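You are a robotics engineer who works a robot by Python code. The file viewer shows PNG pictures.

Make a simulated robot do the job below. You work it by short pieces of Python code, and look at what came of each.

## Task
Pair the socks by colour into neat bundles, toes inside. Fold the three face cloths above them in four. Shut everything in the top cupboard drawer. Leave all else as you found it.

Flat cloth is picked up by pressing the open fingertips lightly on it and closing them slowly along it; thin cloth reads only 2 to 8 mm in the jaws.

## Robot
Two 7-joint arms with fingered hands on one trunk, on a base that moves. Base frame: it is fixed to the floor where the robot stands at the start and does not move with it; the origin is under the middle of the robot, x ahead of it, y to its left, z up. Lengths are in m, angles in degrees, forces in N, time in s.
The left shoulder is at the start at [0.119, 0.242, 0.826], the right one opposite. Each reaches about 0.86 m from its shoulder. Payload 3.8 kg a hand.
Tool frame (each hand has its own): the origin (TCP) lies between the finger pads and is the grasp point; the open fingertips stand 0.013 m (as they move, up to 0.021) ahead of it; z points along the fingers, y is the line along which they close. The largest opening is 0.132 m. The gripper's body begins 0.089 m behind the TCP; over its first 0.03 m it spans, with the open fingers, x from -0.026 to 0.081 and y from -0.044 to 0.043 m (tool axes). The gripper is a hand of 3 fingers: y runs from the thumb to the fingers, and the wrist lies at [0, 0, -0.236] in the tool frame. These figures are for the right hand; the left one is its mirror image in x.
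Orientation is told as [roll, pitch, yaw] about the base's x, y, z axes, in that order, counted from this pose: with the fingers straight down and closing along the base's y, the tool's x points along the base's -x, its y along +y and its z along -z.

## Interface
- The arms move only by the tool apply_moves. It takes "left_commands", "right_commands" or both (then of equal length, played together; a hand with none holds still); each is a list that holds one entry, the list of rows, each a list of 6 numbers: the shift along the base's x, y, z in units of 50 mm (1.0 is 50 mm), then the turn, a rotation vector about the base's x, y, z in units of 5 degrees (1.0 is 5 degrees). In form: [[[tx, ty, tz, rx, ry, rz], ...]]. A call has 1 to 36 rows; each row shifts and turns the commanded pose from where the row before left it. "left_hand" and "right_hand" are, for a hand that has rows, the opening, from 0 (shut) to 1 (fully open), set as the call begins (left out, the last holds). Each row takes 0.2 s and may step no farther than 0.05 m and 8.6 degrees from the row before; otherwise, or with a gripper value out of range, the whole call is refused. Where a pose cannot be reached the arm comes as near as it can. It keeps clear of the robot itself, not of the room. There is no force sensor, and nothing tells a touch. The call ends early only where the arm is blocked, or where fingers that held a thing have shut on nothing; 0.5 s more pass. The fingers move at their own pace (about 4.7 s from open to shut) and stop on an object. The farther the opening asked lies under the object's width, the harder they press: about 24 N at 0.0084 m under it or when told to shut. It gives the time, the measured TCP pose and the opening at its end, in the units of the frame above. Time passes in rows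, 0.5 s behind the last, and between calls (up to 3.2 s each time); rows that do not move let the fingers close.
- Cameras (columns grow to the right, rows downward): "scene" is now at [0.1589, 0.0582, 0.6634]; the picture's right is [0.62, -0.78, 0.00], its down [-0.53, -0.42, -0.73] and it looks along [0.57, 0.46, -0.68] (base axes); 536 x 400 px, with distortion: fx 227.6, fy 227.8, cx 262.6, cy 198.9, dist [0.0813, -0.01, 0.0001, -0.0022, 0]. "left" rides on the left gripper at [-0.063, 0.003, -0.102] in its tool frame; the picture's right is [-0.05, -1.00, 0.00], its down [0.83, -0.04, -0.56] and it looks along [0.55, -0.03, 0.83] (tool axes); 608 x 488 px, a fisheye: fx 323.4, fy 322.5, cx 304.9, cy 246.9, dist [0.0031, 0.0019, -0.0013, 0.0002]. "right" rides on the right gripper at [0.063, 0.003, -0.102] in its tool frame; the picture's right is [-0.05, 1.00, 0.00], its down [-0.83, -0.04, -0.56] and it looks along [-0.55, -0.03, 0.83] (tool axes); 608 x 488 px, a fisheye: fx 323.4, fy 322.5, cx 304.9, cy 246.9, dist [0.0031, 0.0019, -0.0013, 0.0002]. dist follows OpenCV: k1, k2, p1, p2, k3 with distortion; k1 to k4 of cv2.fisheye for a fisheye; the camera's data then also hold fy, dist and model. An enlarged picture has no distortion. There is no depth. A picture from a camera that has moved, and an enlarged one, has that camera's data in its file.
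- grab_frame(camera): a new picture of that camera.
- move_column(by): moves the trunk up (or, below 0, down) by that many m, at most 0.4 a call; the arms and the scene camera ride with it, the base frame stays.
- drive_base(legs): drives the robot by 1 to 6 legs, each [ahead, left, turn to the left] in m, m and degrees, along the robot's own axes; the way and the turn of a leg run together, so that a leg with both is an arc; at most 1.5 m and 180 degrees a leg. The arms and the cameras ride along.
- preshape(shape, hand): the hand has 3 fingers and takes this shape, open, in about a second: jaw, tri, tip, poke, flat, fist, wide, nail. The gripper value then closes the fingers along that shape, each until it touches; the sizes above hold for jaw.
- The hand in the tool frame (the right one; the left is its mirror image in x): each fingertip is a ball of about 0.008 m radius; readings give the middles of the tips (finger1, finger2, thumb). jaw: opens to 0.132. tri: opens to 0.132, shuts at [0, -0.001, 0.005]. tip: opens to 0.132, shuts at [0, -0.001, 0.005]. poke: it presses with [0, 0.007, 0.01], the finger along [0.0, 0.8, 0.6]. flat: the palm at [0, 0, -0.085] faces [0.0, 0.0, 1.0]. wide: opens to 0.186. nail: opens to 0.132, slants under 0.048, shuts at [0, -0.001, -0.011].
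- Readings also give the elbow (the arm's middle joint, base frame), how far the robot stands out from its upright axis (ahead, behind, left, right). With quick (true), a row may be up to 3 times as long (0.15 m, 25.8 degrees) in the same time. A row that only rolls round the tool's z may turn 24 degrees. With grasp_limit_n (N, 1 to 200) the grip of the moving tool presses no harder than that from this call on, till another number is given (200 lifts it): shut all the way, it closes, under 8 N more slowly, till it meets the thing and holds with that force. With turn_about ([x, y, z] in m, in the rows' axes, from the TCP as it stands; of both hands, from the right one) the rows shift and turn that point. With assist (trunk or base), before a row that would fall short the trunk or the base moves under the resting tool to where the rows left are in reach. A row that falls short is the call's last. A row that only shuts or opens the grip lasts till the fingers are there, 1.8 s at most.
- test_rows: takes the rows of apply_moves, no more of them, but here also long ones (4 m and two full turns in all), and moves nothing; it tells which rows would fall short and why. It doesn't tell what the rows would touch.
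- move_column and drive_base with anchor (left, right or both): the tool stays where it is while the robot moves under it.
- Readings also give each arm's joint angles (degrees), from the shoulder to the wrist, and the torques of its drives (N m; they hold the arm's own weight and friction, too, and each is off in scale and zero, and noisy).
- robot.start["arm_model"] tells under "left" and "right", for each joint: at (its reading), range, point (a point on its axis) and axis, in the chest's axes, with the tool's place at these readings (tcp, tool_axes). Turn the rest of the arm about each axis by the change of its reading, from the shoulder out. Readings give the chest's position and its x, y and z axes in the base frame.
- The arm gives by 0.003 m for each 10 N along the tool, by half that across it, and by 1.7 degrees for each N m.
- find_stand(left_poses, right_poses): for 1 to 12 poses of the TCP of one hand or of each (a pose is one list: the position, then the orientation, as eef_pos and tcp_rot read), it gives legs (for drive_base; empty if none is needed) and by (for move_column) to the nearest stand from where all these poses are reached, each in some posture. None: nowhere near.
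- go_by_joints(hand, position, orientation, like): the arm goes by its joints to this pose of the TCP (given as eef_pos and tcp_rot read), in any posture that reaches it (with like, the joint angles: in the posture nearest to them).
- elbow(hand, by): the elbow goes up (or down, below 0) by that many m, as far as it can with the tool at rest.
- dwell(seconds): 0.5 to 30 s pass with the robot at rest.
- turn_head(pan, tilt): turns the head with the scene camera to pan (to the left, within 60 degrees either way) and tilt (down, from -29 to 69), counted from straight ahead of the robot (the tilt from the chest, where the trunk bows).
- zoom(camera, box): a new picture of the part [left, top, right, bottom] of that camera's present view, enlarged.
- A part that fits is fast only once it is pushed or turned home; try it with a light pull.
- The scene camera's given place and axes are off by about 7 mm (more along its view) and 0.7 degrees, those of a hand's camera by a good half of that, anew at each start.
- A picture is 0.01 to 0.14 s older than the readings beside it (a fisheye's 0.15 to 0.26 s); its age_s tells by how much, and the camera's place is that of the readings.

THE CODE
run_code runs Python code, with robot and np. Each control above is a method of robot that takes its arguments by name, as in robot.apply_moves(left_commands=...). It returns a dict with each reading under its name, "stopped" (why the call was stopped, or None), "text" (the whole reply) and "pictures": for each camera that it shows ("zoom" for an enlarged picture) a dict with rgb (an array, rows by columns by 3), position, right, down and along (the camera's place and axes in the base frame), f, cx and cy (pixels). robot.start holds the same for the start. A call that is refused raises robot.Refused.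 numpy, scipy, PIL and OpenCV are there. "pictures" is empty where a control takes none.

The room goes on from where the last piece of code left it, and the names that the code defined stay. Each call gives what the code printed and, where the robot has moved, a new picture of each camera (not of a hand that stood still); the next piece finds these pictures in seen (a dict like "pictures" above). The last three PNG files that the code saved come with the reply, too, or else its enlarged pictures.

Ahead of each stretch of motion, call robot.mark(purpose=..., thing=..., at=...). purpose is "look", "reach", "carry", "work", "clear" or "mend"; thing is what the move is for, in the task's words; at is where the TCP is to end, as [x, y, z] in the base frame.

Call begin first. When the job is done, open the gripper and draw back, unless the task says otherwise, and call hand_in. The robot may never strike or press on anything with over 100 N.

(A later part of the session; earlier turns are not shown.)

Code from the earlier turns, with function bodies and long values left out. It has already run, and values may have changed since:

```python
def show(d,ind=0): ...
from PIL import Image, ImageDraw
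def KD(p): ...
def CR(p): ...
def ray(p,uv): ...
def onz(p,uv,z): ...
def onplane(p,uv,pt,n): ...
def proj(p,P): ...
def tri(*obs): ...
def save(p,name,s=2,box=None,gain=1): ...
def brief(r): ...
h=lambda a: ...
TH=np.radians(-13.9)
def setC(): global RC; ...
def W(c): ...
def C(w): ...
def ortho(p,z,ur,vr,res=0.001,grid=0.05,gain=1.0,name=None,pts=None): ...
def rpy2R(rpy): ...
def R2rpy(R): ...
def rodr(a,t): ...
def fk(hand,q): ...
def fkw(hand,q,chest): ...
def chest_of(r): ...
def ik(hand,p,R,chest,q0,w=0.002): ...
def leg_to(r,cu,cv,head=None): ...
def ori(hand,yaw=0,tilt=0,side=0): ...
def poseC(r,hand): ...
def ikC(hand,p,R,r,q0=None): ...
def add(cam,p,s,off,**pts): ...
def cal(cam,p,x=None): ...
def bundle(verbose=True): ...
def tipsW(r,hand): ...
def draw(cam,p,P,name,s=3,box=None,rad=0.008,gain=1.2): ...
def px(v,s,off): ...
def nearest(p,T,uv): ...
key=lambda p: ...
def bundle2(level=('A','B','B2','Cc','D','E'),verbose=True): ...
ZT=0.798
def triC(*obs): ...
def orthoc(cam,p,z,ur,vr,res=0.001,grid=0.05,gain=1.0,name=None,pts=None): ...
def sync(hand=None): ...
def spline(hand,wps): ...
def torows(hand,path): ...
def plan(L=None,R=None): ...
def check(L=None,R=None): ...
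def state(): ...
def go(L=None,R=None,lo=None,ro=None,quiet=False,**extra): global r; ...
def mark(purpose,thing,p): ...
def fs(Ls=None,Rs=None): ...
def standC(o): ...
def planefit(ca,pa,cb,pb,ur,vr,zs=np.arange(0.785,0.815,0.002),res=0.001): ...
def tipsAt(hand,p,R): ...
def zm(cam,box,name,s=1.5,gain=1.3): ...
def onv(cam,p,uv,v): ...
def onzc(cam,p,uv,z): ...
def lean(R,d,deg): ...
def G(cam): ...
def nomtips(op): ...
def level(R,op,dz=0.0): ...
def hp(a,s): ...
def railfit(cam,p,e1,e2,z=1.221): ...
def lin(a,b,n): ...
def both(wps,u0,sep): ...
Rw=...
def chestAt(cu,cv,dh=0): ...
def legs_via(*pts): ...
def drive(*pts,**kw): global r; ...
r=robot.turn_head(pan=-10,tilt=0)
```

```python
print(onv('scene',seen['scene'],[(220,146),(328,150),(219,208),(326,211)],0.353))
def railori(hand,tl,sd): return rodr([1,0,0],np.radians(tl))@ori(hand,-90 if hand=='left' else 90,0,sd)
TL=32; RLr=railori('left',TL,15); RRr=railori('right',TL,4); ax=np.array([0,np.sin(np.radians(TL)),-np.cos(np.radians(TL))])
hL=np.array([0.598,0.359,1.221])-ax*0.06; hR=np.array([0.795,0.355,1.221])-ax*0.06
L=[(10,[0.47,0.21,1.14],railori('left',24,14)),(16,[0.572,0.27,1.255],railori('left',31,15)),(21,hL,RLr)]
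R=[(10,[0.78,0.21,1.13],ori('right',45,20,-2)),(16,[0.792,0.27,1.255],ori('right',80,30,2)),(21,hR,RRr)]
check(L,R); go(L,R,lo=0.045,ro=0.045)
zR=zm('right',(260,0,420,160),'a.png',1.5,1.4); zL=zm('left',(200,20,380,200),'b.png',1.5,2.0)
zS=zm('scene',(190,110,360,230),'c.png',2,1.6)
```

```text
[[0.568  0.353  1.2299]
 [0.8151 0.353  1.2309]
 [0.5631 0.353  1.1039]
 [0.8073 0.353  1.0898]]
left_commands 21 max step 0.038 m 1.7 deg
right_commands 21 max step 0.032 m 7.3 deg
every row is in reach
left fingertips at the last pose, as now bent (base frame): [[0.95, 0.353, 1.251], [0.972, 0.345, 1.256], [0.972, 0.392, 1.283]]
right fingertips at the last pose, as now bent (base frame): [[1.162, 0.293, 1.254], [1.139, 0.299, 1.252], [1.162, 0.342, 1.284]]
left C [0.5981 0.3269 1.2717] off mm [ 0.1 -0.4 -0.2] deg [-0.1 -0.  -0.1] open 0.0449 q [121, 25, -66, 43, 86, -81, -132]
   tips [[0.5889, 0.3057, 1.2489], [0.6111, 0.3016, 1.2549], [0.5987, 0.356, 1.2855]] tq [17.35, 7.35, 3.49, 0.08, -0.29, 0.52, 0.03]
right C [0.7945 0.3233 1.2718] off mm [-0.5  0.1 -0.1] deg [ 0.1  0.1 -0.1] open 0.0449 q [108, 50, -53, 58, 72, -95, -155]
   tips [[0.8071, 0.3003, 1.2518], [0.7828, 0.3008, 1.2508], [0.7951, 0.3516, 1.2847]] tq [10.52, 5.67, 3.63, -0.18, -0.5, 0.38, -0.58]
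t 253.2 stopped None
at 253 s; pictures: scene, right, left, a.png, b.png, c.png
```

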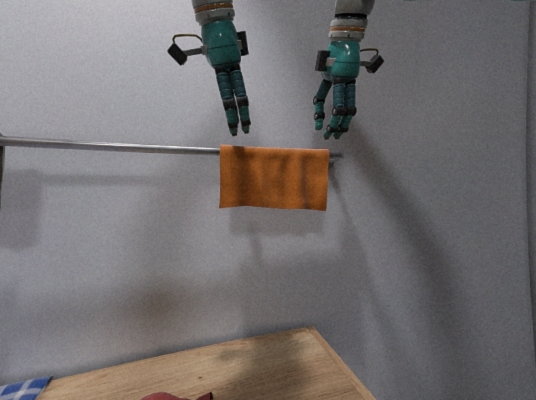

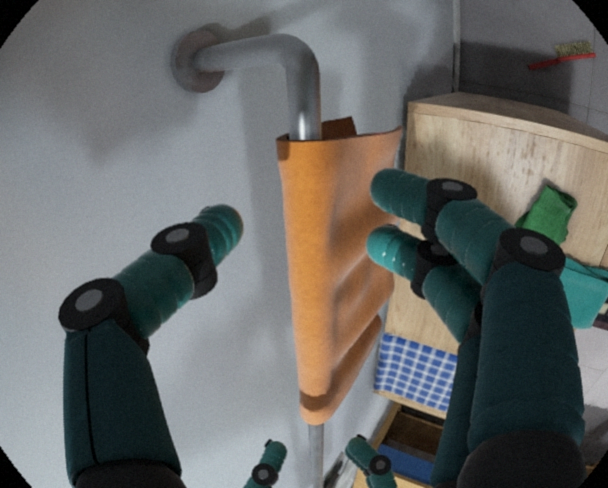

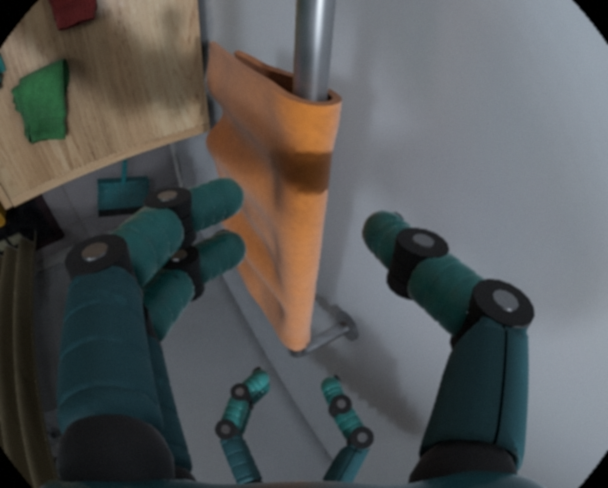

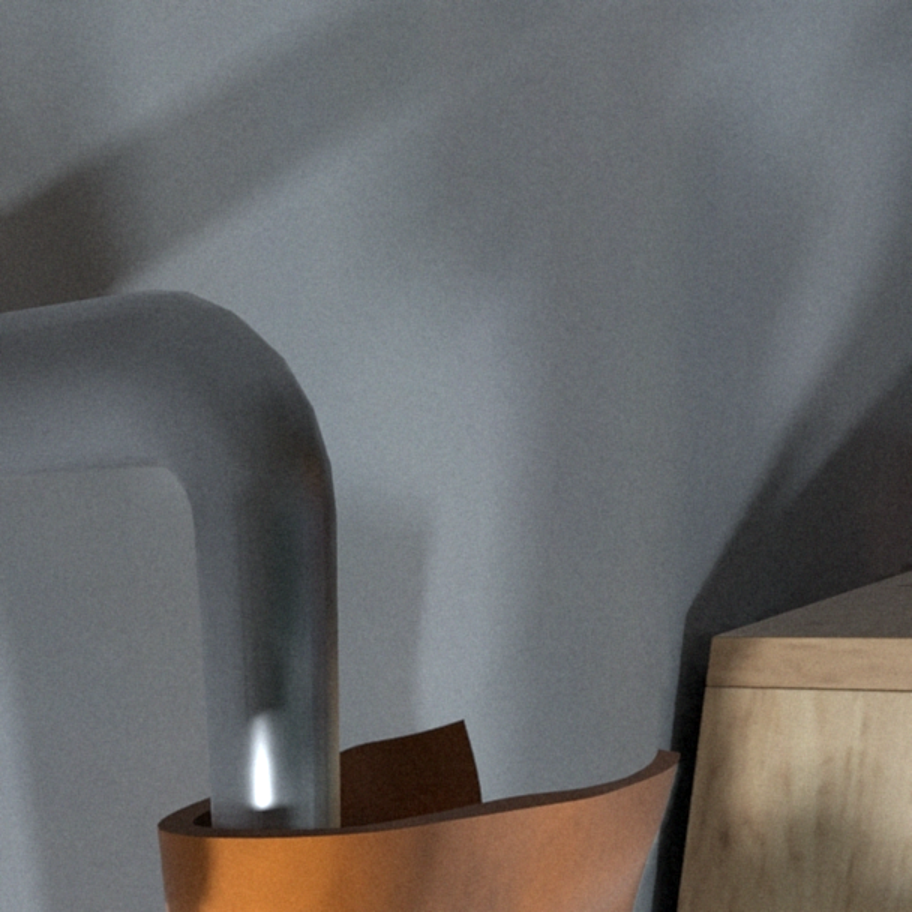

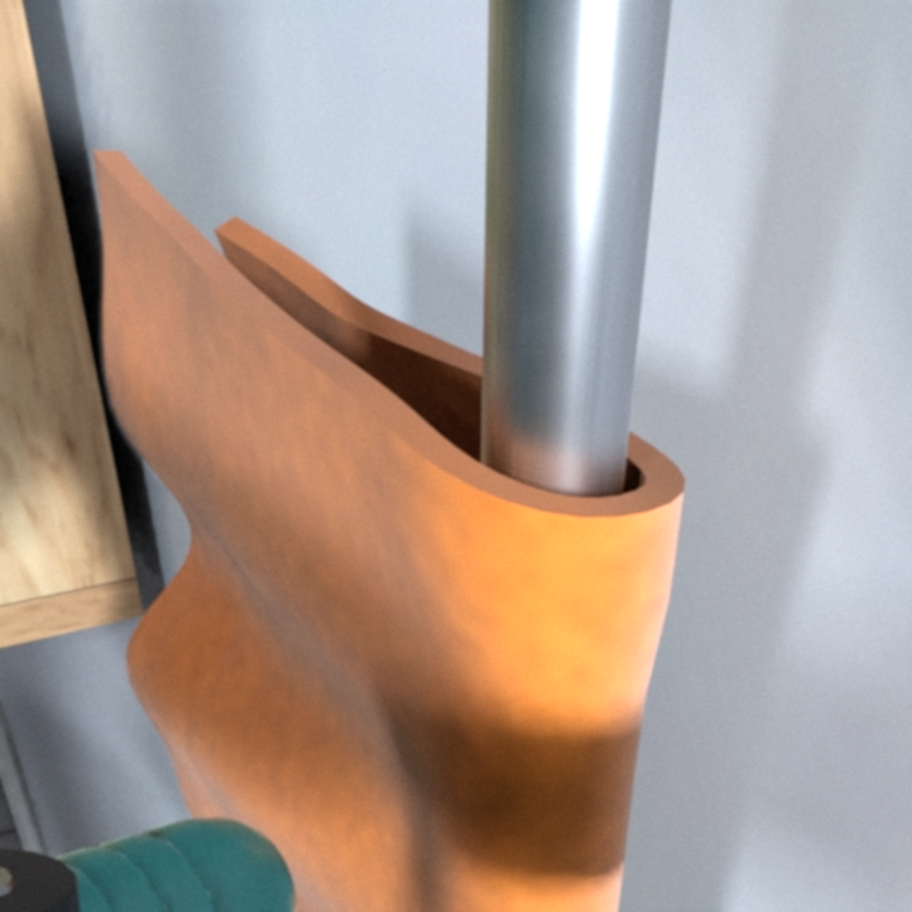

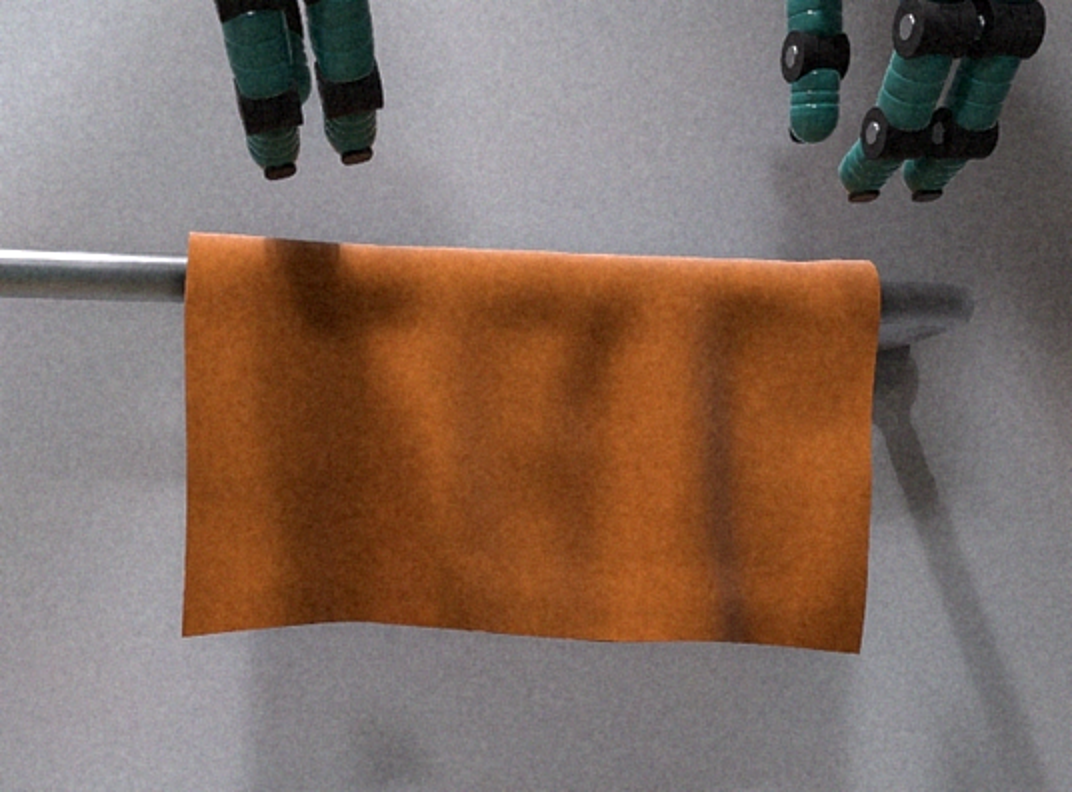

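```python
print('R',railfit('right',zR,hp([(198,560),(210,790)],1.5),hp([(337,560),(340,790)],1.5)))
print('L',railfit('left',zL,hp([(487,20),(481,440)],1.5),hp([(669,20),(627,460)],1.5)))
print('ends',onzc('right',zR,hp([(260,835)],1.5),1.233),onzc('left',zL,hp([(590,512)],1.5),1.233))
print('front low R',triC(('right',zR,hp((679,753),1.5)),('scene',zS,h((860,654)))),'front low L',triC(('left',zL,hp((95,152),1.5)),('scene',zS,h((182,636)))))
for v in (0.362,0.368,0.375): print('back low R',onv('right',zR,hp([(464,720)],1.5),v),'L',onv('left',zL,hp([(215,231)],1.5),v))
```

```text
R (array([0.3539, 1.2188]), array([0.3525, 1.221 ]))
L (array([0.3578, 1.221 ]), array([0.3578, 1.221 ]))
ends [[0.8158 0.3474 1.233 ]] [[0.5705 0.3549 1.233 ]]
front low R (array([0.8021, 0.3413, 1.0899]), [0.002, 0.002]) front low L (array([0.5639, 0.3461, 1.1041]), [0.0013, 0.0013])
back low R [[0.8166 0.362  1.1452]] L [[0.5758 0.362  1.1094]]
back low R [[0.8148 0.368  1.1319]] L [[0.5803 0.368  1.0925]]
back low R [[0.8127 0.375  1.1164]] L [[0.5856 0.375  1.0729]]
at 253 s; pictures: none, as the robot has not moved
```

```python
def axof(tl): return np.array([0,np.sin(np.radians(tl)),-np.cos(np.radians(tl))])
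aL,aR=axof(29),axof(34); RLr=railori('left',29,15); RRr=railori('right',34,4)
gL=np.array([0.598,0.358,1.221])-aL*0.003; gR=np.array([0.788,0.353,1.2205])-aR*0.003
L=[(5,gL-aL*0.014,RLr),(8,gL,None)]; R=[(5,gR-aR*0.014,RRr),(8,gR,None)]
check(L,R); go(L,R)
go([(7,None,None)],[(7,None,None)],lo=0,ro=0,grasp_limit_n=10); print(r['left_fingertips'],r['right_fingertips'])
mark('carry','orange face cloth off the rail',gL-aL*0.03)
try:
    go(lin(gL,gL-aL*0.029,18),lin(gR,gR-aR*0.029,18))
finally:
    print(r['left_fingertips'],r['right_fingertips'])
    zm('right',(220,100,420,300),'a.png',1.3,1.6); zm('left',(200,80,400,280),'b.png',1.3,2.0); zm('scene',(190,100,360,220),'c.png',2,1.6)
```

```text
left_commands 8 max step 0.011 m 0.9 deg
right_commands 8 max step 0.011 m 0.6 deg
every row is in reach
left fingertips at the last pose, as now bent (base frame): [[0.956, 0.377, 1.202], [0.978, 0.369, 1.208], [0.98, 0.425, 1.236]]
right fingertips at the last pose, as now bent (base frame): [[1.161, 0.321, 1.203], [1.138, 0.327, 1.202], [1.162, 0.373, 1.237]]
left C [0.5976 0.3567 1.2233] off mm [-0.4  0.2 -0.3] deg [ 0.2  0.3 -0.2] open 0.0449 q [118, 19, -66, 31, 86, -79, -140]
   tips [[0.5883, 0.3345, 1.2016], [0.6106, 0.3307, 1.2076], [0.5983, 0.3865, 1.2357]] tq [18.17, 7.1, 2.87, 0.44, -0.1, 0.42, -0.01]
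right C [0.7876 0.351  1.2237] off mm [-0.4 -0.3  0.7] deg [ 0.   0.1 -0.1] open 0.0449 q [103, 48, -54, 59, 69, -89, -153]
   tips [[0.8002, 0.3287, 1.2029], [0.776, 0.3292, 1.2019], [0.7883, 0.3788, 1.2376]] tq [11.12, 5.89, 4.26, 0.16, -0.31, 0.25, -0.55]
t 255.7 stopped None
left C [0.5977 0.356  1.223 ] off mm [-0.3 -0.5 -0.6] deg [ 0.1  0.3 -0.3] open 0.0144 q [118, 19, -66, 31, 86, -79, -140]
   tips [[0.5875, 0.3477, 1.2083], [0.611, 0.3441, 1.2134], [0.5992, 0.3747, 1.2293]] tq [19.2, 7.88, 3.01, -0.27, -0.56, 1.11, -0.02]
right C [0.7874 0.3504 1.2234] off mm [-0.6 -0.9  0.4] deg [ 0.   0.1 -0.1] open 0.0152 q [103, 48, -54, 59, 69, -89, -153]
   tips [[0.7992, 0.3409, 1.2108], [0.7755, 0.3418, 1.2099], [0.7883, 0.3698, 1.231]] tq [12.13, 6.97, 4.12, 0.01, -0.88, 0.69, -0.58]
t 259.1 stopped None
[[-0.012, 0.0145, 0.0059], [0.0123, 0.015, 0.0059], [0.0004, -0.0194, 0.0038]] [[0.0115, 0.0149, 0.0059], [-0.0123, 0.0147, 0.0055], [0.0006, -0.0203, 0.0046]]
left C [0.5977 0.3417 1.249 ] off mm [-0.3 -0.8  0. ] deg [-0.1 -0.1 -0.2] open 0.0074 q [120, 20, -65, 34, 86, -82, -138]
   tips [[0.5875, 0.3386, 1.2401], [0.6108, 0.3365, 1.245], [0.5986, 0.354, 1.2516]] tq [17.96, 7.16, 3.07, 0.24, -0.1, 0.4, -0.02]
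right C [0.7879 0.3349 1.2466] off mm [-0.1 -0.2 -0.4] deg [ 0.   0.1 -0.1] open 0.007 q [104, 50, -53, 62, 70, -92, -152]
   tips [[0.8, 0.3308, 1.2399], [0.7761, 0.3322, 1.2391], [0.7873, 0.3452, 1.2517]] tq [10.9, 6.58, 3.46, 0.11, -0.44, 0.33, -0.65]
t 263.1 stopped None
[[-0.0115, 0.007, 0.0034], [0.0124, 0.0065, 0.0044], [-0.0001, -0.012, 0.0038]] [[0.0118, 0.0071, 0.0041], [-0.0121, 0.0065, 0.0039], [-0.0008, -0.0114, 0.0015]]
at 263 s; pictures: scene, right, left, a.png, b.png, c.png
```

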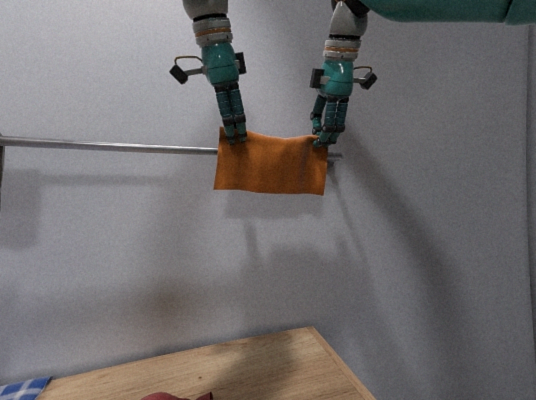

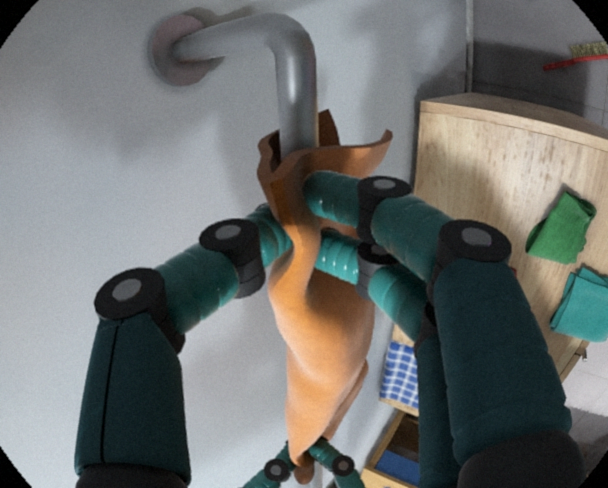

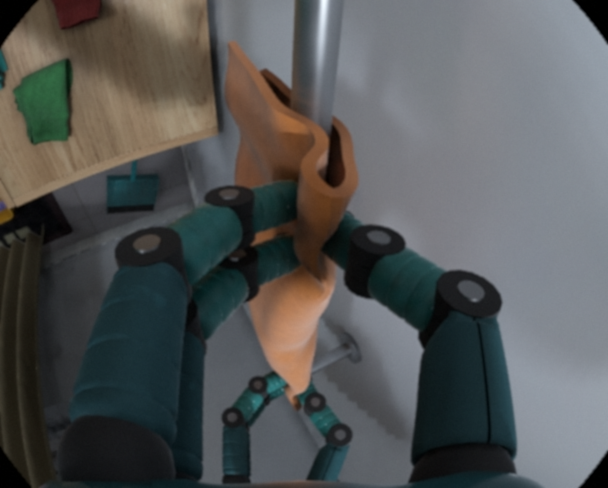

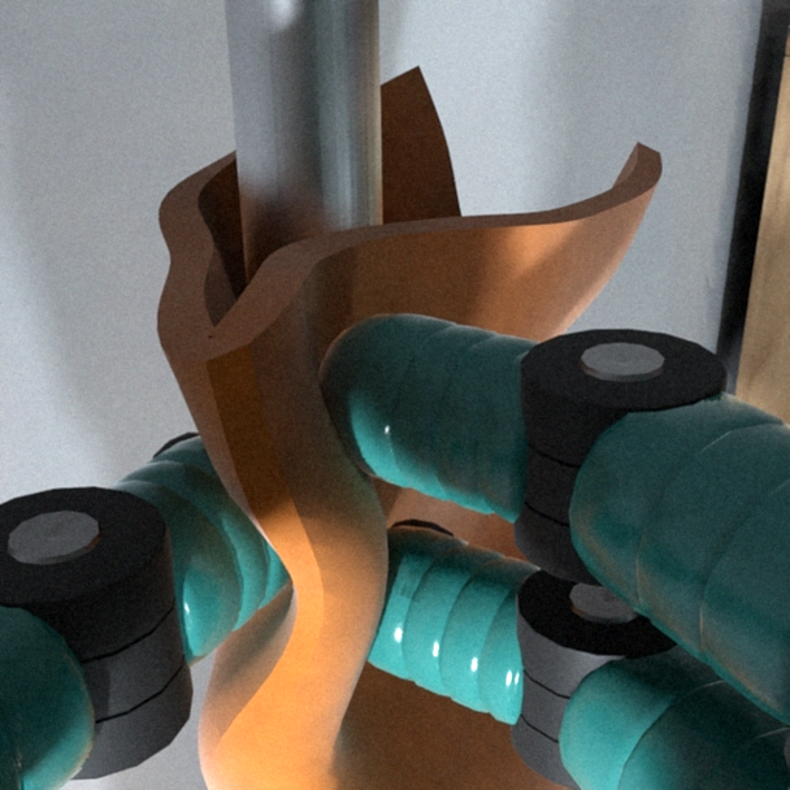

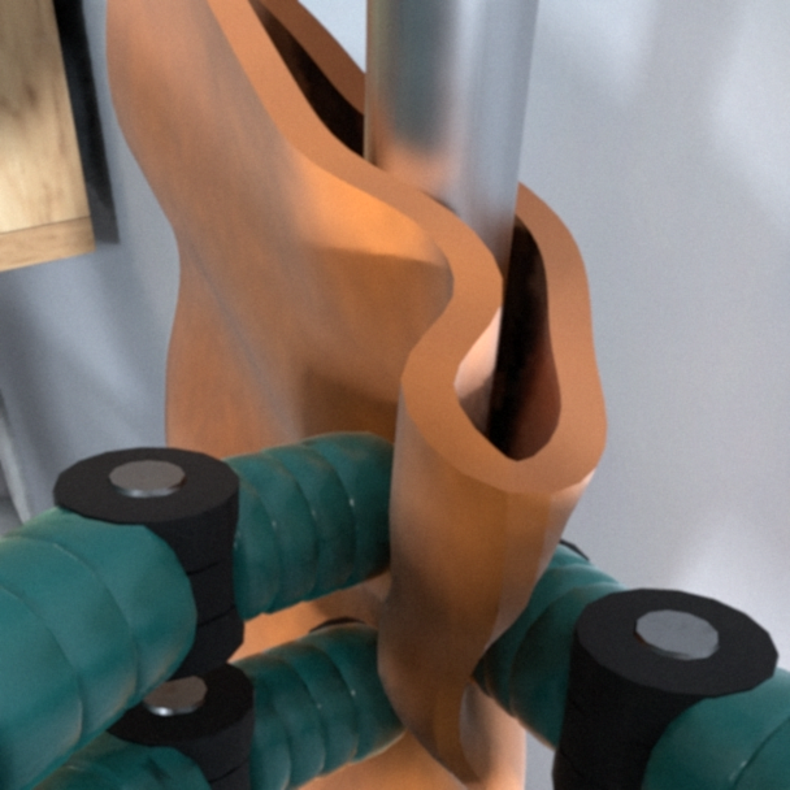

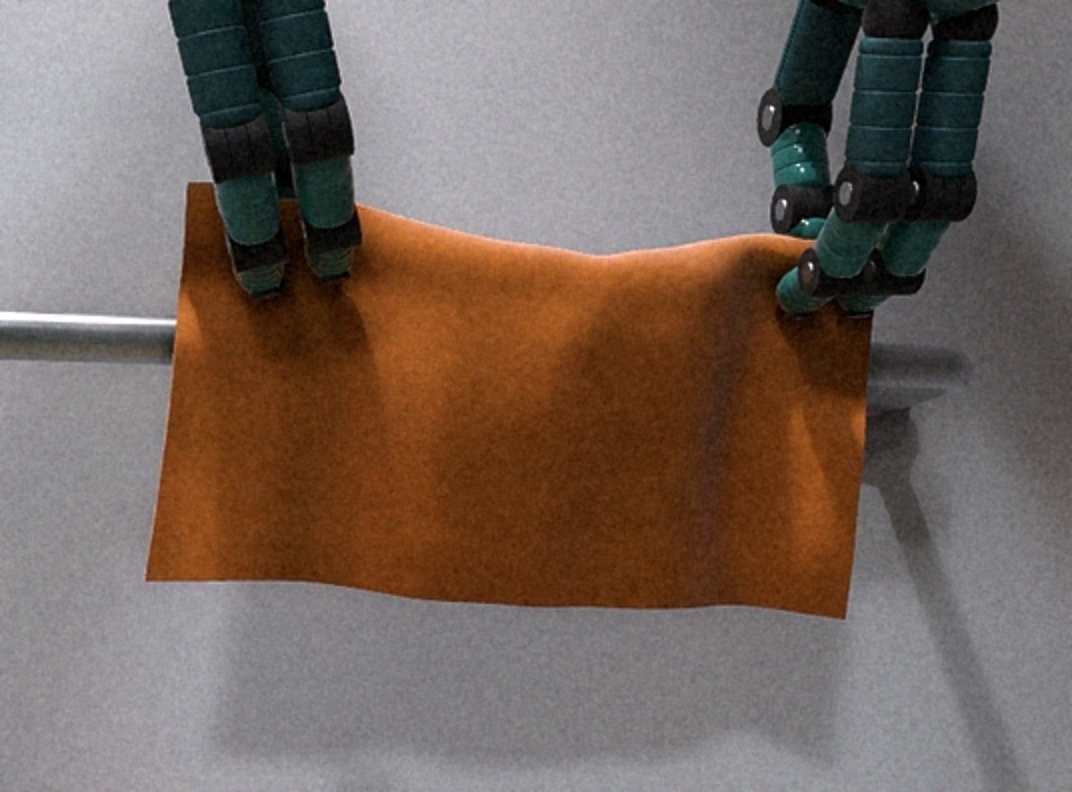

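```python
L=[(6,[0.594,0.326,1.30],railori('left',34,13)),(12,[0.575,0.282,1.338],railori('left',36,9)),(20,[0.50,0.20,1.31],railori('left',30,4))]
R=[(6,[0.790,0.322,1.30],railori('right',36,3)),(12,[0.772,0.276,1.338],railori('right',36,1)),(20,[0.697,0.188,1.31],railori('right',30,-2))]
check(L,R); go(L,R,quiet=True)
zm('scene',(100,0,380,190),'a.png',2,1.6)
mark('carry','orange face cloth to the front of the top',[0.20,-0.015,0.82])
drive((0.27,-0.462,0))
r=robot.turn_head(pan=-5,tilt=28); sync(); sep=0.197
L=[(18,[0.197,0.078,0.945],railori('left',22,4))]; R=[(18,[0.197+sep,0.078,0.945],railori('right',22,0))]
check(L,R); go(L,R)
zm('scene',(130,100,410,290),'c.png',2,1.6)
```

```text
left_commands 20 max step 0.019 m 1.3 deg
right_commands 20 max step 0.020 m 1.2 deg
every row is in reach
left fingertips at the last pose, as now bent (base frame): [[0.826, 0.267, 1.302], [0.85, 0.261, 1.304], [0.842, 0.279, 1.313]]
right fingertips at the last pose, as now bent (base frame): [[1.038, 0.202, 1.302], [1.015, 0.207, 1.303], [1.03, 0.219, 1.313]]
base [ 0.271 -0.46   0.   ] -0.5 None
left_commands 18 max step 0.030 m 0.8 deg
right_commands 18 max step 0.030 m 0.8 deg
every row is in reach
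left fingertips at the last pose, as now bent (base frame): [[0.503, 0.221, 0.939], [0.527, 0.215, 0.941], [0.519, 0.234, 0.948]]
right fingertips at the last pose, as now bent (base frame): [[0.718, 0.167, 0.939], [0.695, 0.173, 0.939], [0.71, 0.186, 0.947]]
left C [0.1966 0.0785 0.9455] off mm [-0.4  0.5  0.5] deg [ 0.  -0.1  0.1] open 0.0074 q [90, 47, -80, 99, 71, -71, -105]
   tips [[0.1854, 0.0736, 0.939], [0.2093, 0.0738, 0.9398], [0.1967, 0.0903, 0.9486]] tq [16.44, 4.73, 6.6, 0.3, -0.21, 0.21, -0.04]
right C [0.3936 0.0778 0.9451] off mm [-0.4 -0.2  0.1] deg [0.  0.1 0. ] open 0.0066 q [83, 48, -70, 100, 66, -80, -110]
   tips [[0.4054, 0.0728, 0.9386], [0.3815, 0.0733, 0.9391], [0.3928, 0.089, 0.948]] tq [9.76, 6.8, 5.29, 0.06, -0.58, 0.06, -0.59]
t 276.6 stopped None
at 277 s; pictures: scene, right, left, a.png, c.png
```

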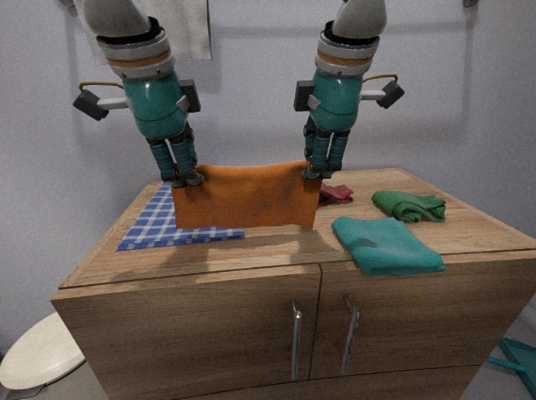

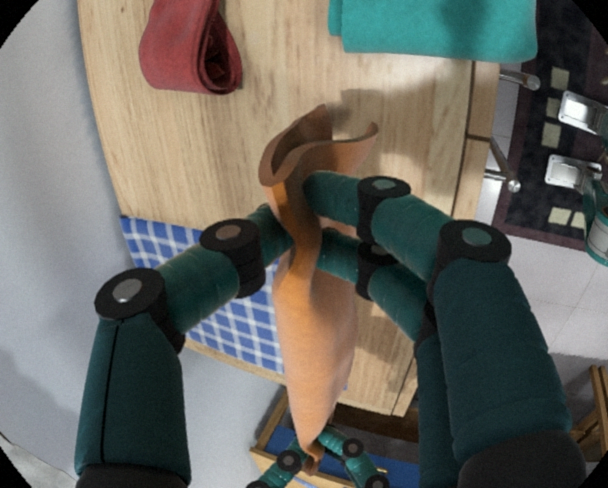

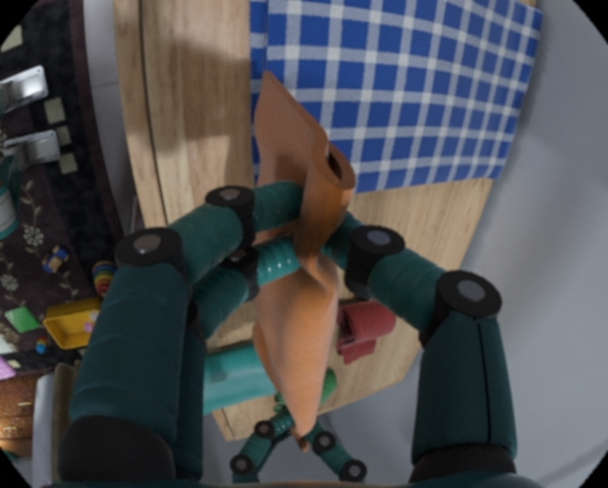

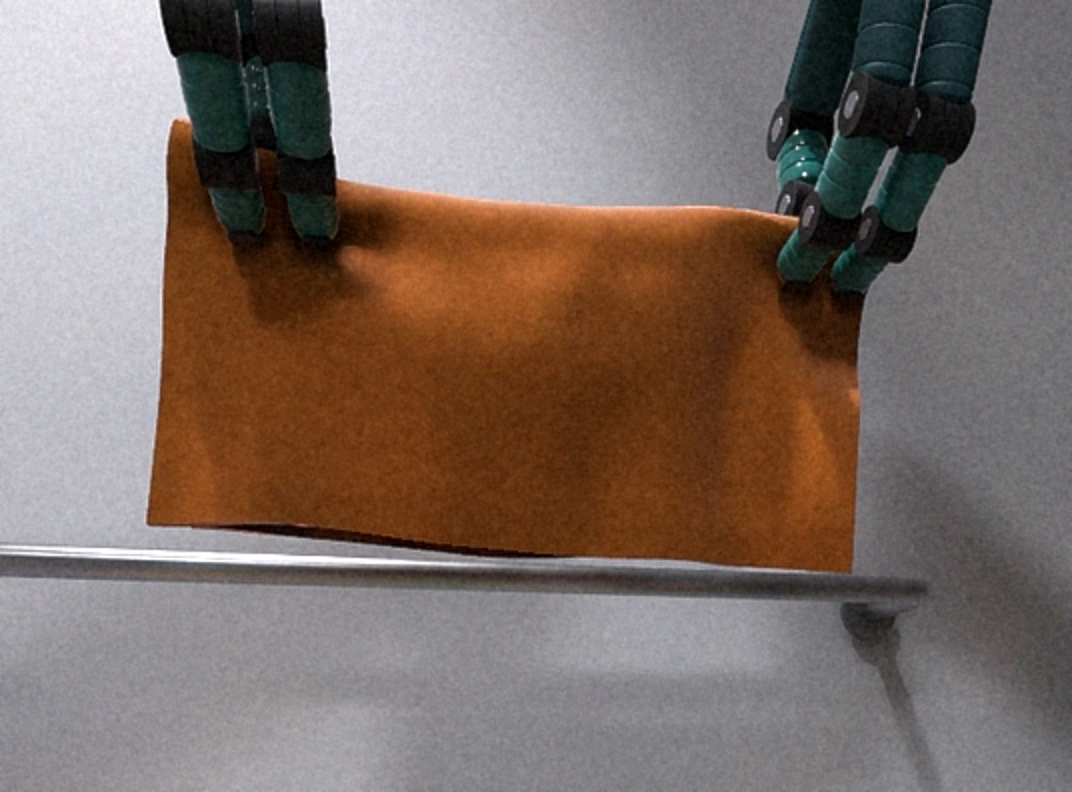

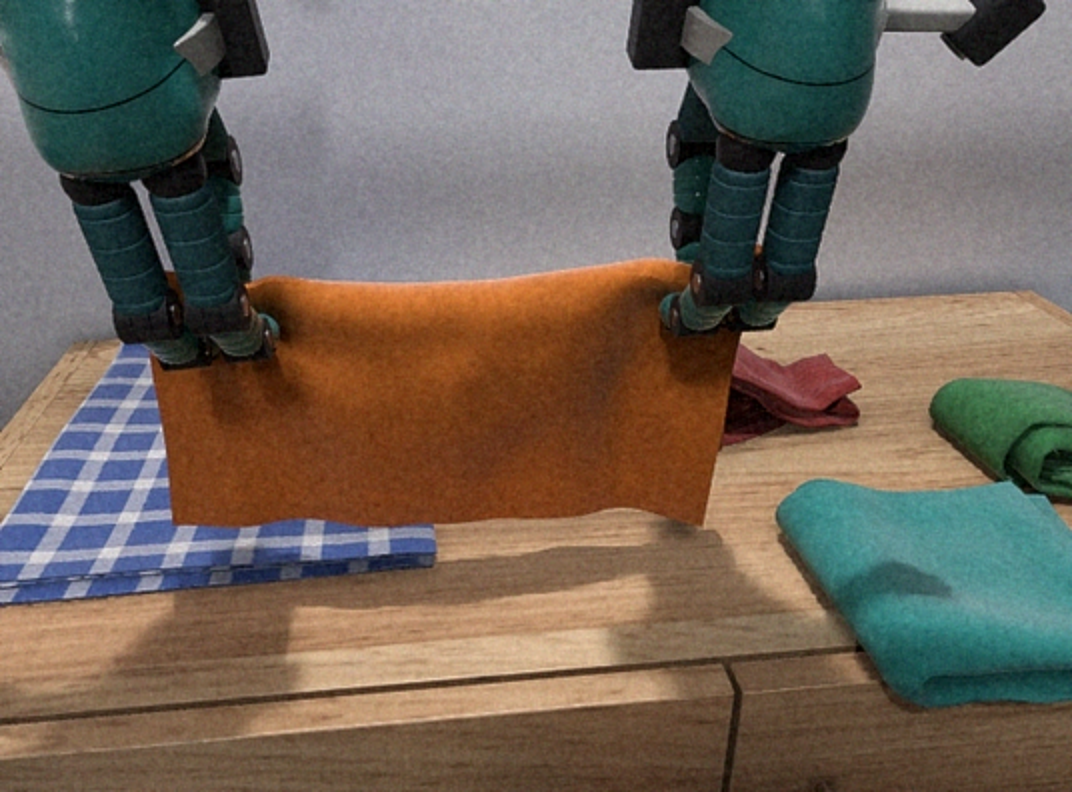

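```python
L,R=both([(4,0.094,0.917,25),(10,0.050,0.866,36),(16,0.002,0.828,44),(19,-0.011,0.821,45)],0.197,sep)
check(L,R); go(L,R,quiet=True)
save(G('left'),'b.png',1.5,gain=1.6)
mark('clear','orange face cloth',[0.197,-0.05,0.90])
L,R=both([(6,-0.015,0.824,45),(11,-0.053,0.836,38),(17,-0.05,0.90,22)],0.197,sep)
go(L,R,lo=0.036,ro=0.036)
zm('scene',(130,150,410,320),'c.png',2,1.6)
a=orthoc('left',G('left'),ZT+.008,(0.12,0.48),(-0.06,0.15),0.0004,0.02,1.8)
b=orthoc('right',G('right'),ZT+.008,(0.12,0.48),(-0.06,0.15),0.0004,0.02,1.2)
Image.fromarray(np.vstack([a,b])).save('a.png')
```

```text
left_commands 19 max step 0.013 m 2.0 deg
right_commands 19 max step 0.013 m 2.1 deg
every row is in reach
left fingertips at the last pose, as now bent (base frame): [[0.482, 0.137, 0.814], [0.506, 0.132, 0.815], [0.497, 0.145, 0.829]]
right fingertips at the last pose, as now bent (base frame): [[0.697, 0.084, 0.813], [0.674, 0.089, 0.813], [0.688, 0.097, 0.827]]
left C [ 0.1974 -0.0508  0.9014] off mm [ 0.4 -0.8  1.4] deg [-0.1  0.1  0. ] open 0.0367 q [85, 47, -83, 124, 59, -83, -81]
   tips [[0.1855, -0.0728, 0.8872], [0.2094, -0.0733, 0.8869], [0.1978, -0.0237, 0.908]] tq [13.68, 4.26, 5.52, 1.32, -0.4, -0.08, 0.04]
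right C [ 0.3946 -0.0502  0.9004] off mm [ 0.6 -0.2  0.4] deg [-0.1  0.2  0.2] open 0.0374 q [74, 53, -72, 127, 56, -87, -91]
   tips [[0.4069, -0.073, 0.8857], [0.3825, -0.0719, 0.8861], [0.3942, -0.0234, 0.9074]] tq [7.98, 6.41, 4.41, 0.64, -0.37, 0.03, -0.52]
t 285.7 stopped None
at 286 s; pictures: scene, right, left, b.png, c.png, a.png
```

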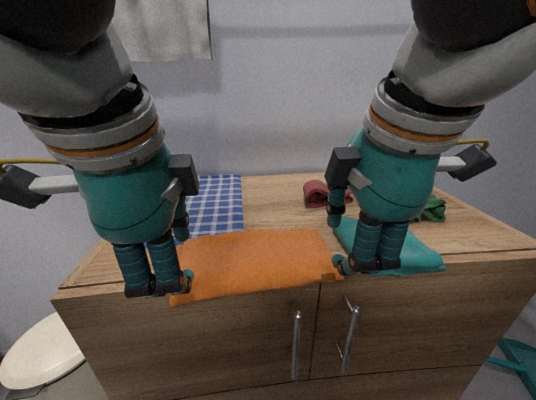

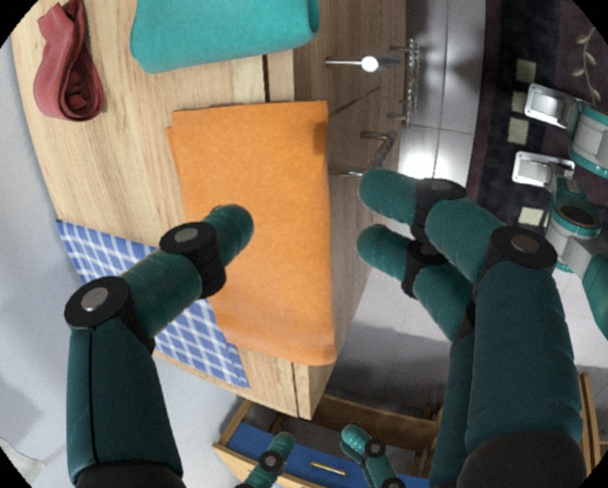

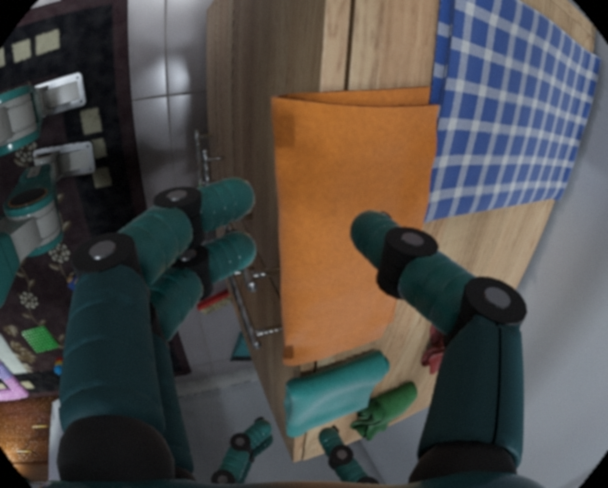

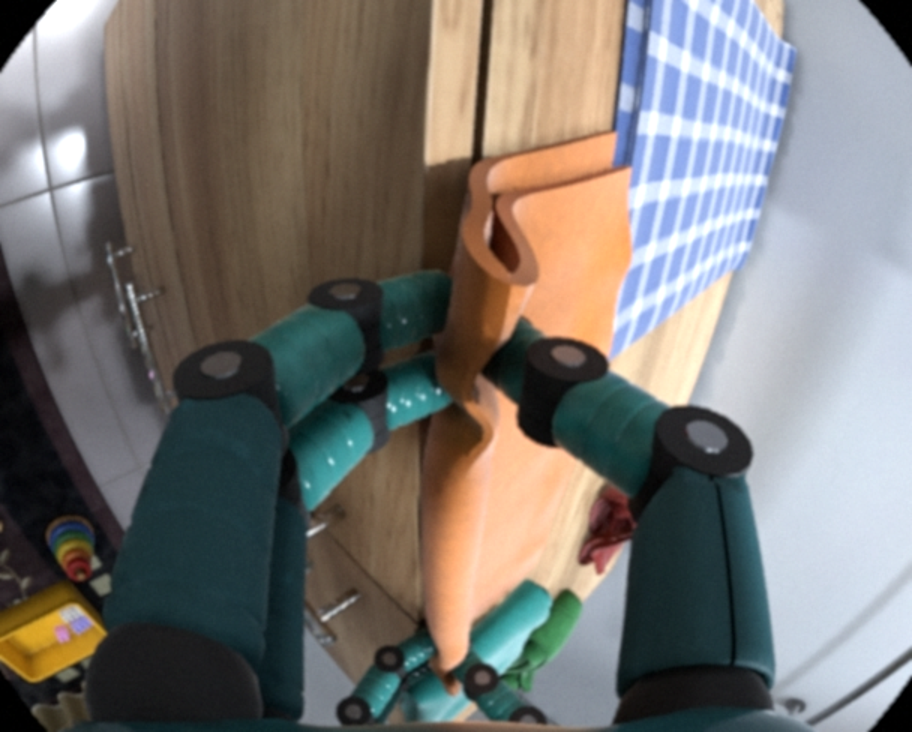

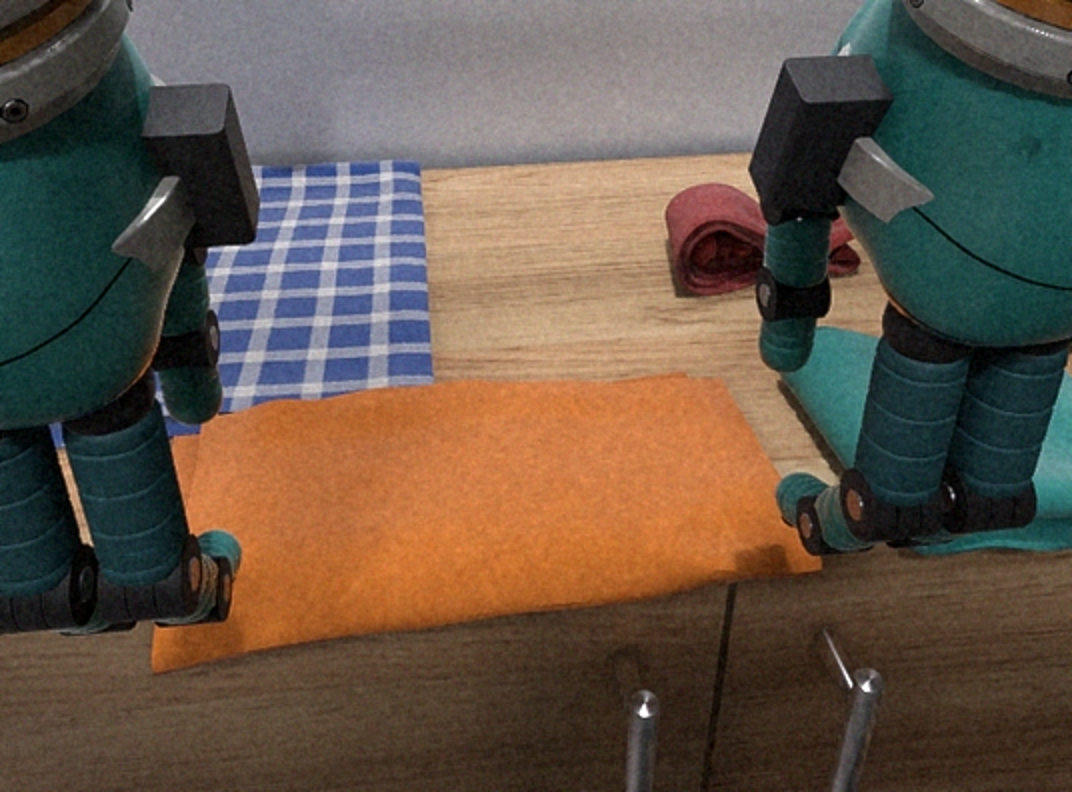

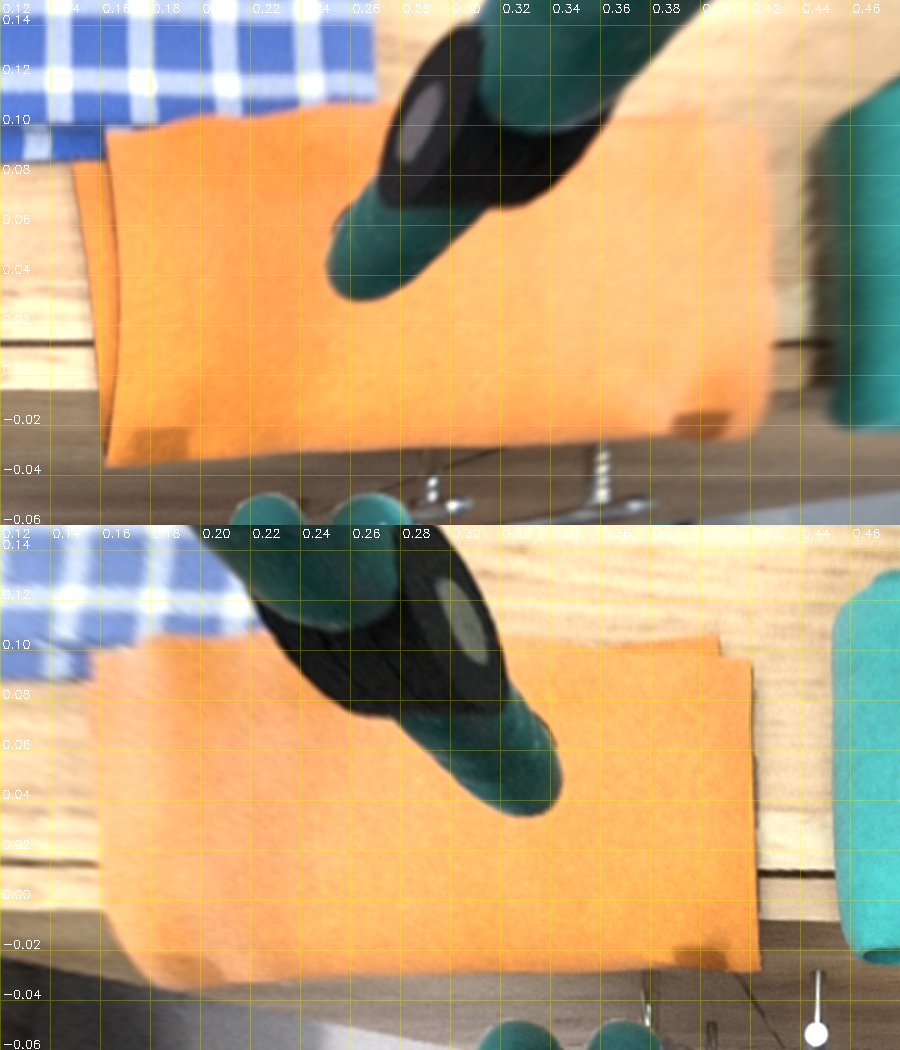

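```python
mark('reach','left end of the orange face cloth',[0.185,0.036,0.817])
RR=ori('right',4,2,-2)
L=[(13,[0.01,-0.03,0.92],ori('left',-80,15,10))]; R=[(8,[0.30,-0.005,0.895],ori('right',45,12,-2)),(16,[0.183,0.036,0.85],RR)]
check(L,R); go(L,R,ro=0.026)
tr=tipsAt('right',[0.184,0.036,0.817],RR)
orthoc('right',G('right'),ZT+.006,(0.12,0.30),(-0.04,0.13),0.0003,0.02,1.2,'a.png',pts=tr)
```

```text
left_commands 16 max step 0.022 m 1.9 deg
right_commands 16 max step 0.022 m 7.7 deg
every row is in reach
left fingertips at the last pose, as now bent (base frame): [[0.297, 0.139, 0.908], [0.32, 0.137, 0.913], [0.311, 0.189, 0.923]]
right fingertips at the last pose, as now bent (base frame): [[0.465, 0.177, 0.845], [0.469, 0.201, 0.846], [0.519, 0.18, 0.845]]
left C [ 0.0107 -0.0302  0.9209] off mm [ 0.7 -0.2  0.9] deg [-0.1  0.1 -0.1] open 0.0367 q [75, 84, -76, 122, 81, -58, -112]
   tips [[0.005, -0.0553, 0.9079], [0.0282, -0.0523, 0.9128], [0.0064, -0.0028, 0.9233]] tq [10.43, 6.09, 5.59, 0.39, -0.07, 0.25, 0.02]
right C [0.1836 0.0358 0.8503] off mm [ 0.6 -0.2  0.3] deg [-0.   0.1  0. ] open 0.025 q [80, 6, -59, 56, 63, -89, -33]
   tips [[0.1636, 0.0231, 0.8456], [0.162, 0.0467, 0.8447], [0.2051, 0.0375, 0.8446]] tq [9.76, 4.69, 3.78, 2.03, -0.02, 0.0, -0.51]
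t 289.5 stopped None
at 290 s; pictures: scene, right, left, a.png
```

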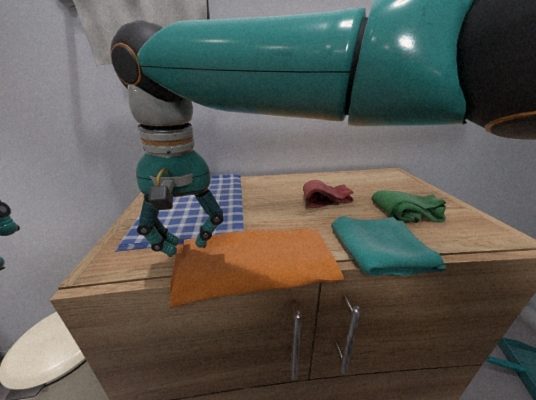

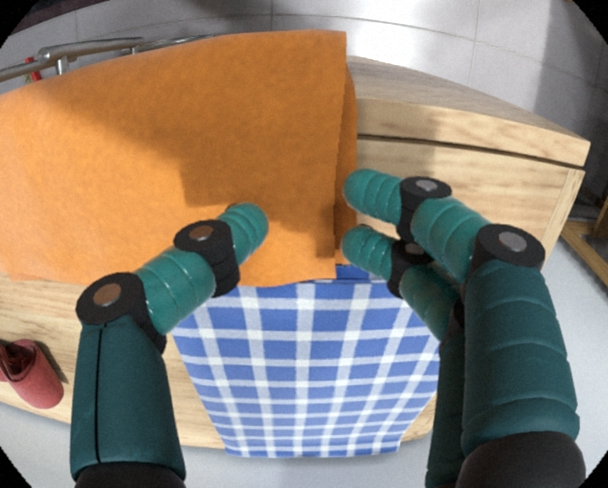

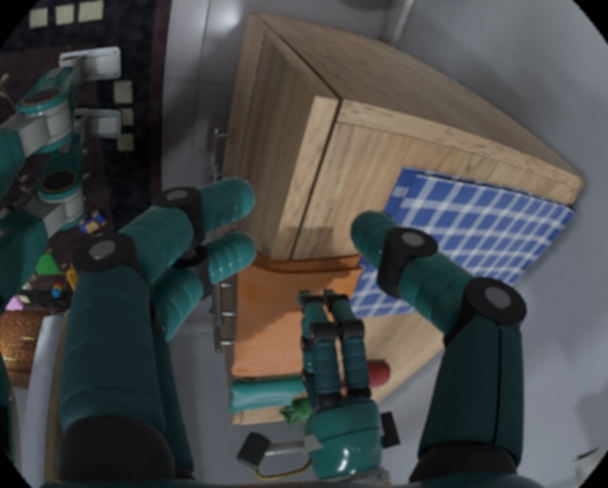

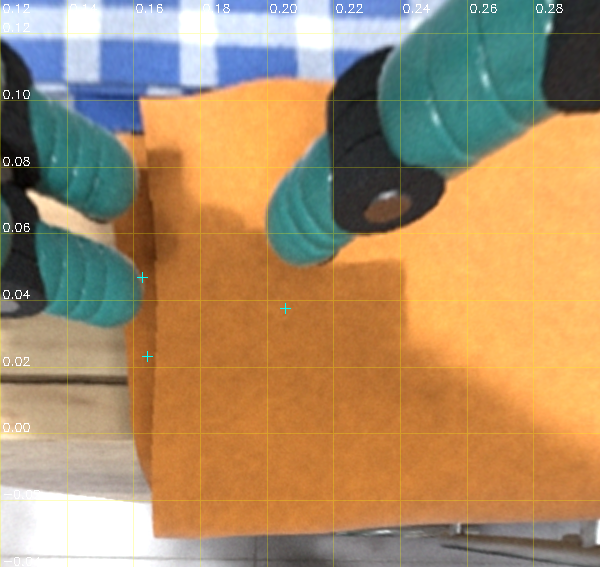

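```python
RR=ori('right',4,0,1); pR=np.array([0.184,0.037,0.8152])
go(R=[(4,pR+[0,0,0.010],RR),(6,pR,RR)])
mark('work','fold the orange face cloth in four',[0.386,0.037,0.84])
go(R=[(5,pR+[0.012,0,0.0005],None),(7,None,None)],ro=0,grasp_limit_n=200,quiet=True); print(r['right_fingertips'])
go(R=[(6,[0.214,0.037,0.862],ori('right',2,0,-4))])
zm('scene',(150,170,370,320),'b.png',2,1.6); zm('left',(200,220,420,440),'c.png',1.3,2)
```

```text
left C [ 0.0108 -0.0307  0.9207] off mm [ 0.8 -0.7  0.7] deg [-0.2  0.1 -0.1] open 0.0367 q [74, 84, -76, 122, 81, -58, -112]
   tips [[0.0051, -0.0558, 0.9077], [0.0283, -0.0528, 0.9126], [0.0066, -0.0032, 0.9231]] tq [10.2, 6.18, 5.53, 0.45, -0.09, 0.24, 0.01]
right C [0.1843 0.0367 0.818 ] off mm [ 0.3 -0.3  2.8] deg [-0.   0.1  0.1] open 0.0257 q [80, 0, -60, 44, 63, -87, -38]
   tips [[0.1646, 0.0238, 0.8127], [0.1632, 0.0473, 0.8125], [0.2061, 0.0382, 0.8134]] tq [8.63, 3.62, 2.36, 1.43, -0.03, 0.0, -0.51]
t 291.1 stopped None
[[0.0121, 0.008, 0.0048], [-0.0124, 0.0088, 0.0055], [0.0005, -0.0106, 0.0046]]
left C [ 0.0105 -0.0306  0.9209] off mm [ 0.5 -0.6  0.9] deg [-0.1  0.1 -0.1] open 0.0367 q [74, 84, -76, 122, 81, -58, -112]
   tips [[0.0047, -0.0557, 0.9079], [0.0279, -0.0527, 0.9128], [0.0062, -0.0031, 0.9233]] tq [10.44, 6.31, 5.69, 0.54, -0.12, 0.2, 0.03]
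right C [0.2148 0.037  0.8623] off mm [ 0.8 -0.   0.3] deg [-0.   0.   0.1] open 0.0008 q [77, 11, -56, 63, 65, -92, -32]
   tips [[0.2069, 0.0246, 0.858], [0.2052, 0.049, 0.8574], [0.2251, 0.0369, 0.857]] tq [10.52, 4.27, 4.5, 1.68, 0.18, 0.09, -0.5]
t 294.6 stopped None
at 295 s; pictures: scene, right, b.png, c.png
```

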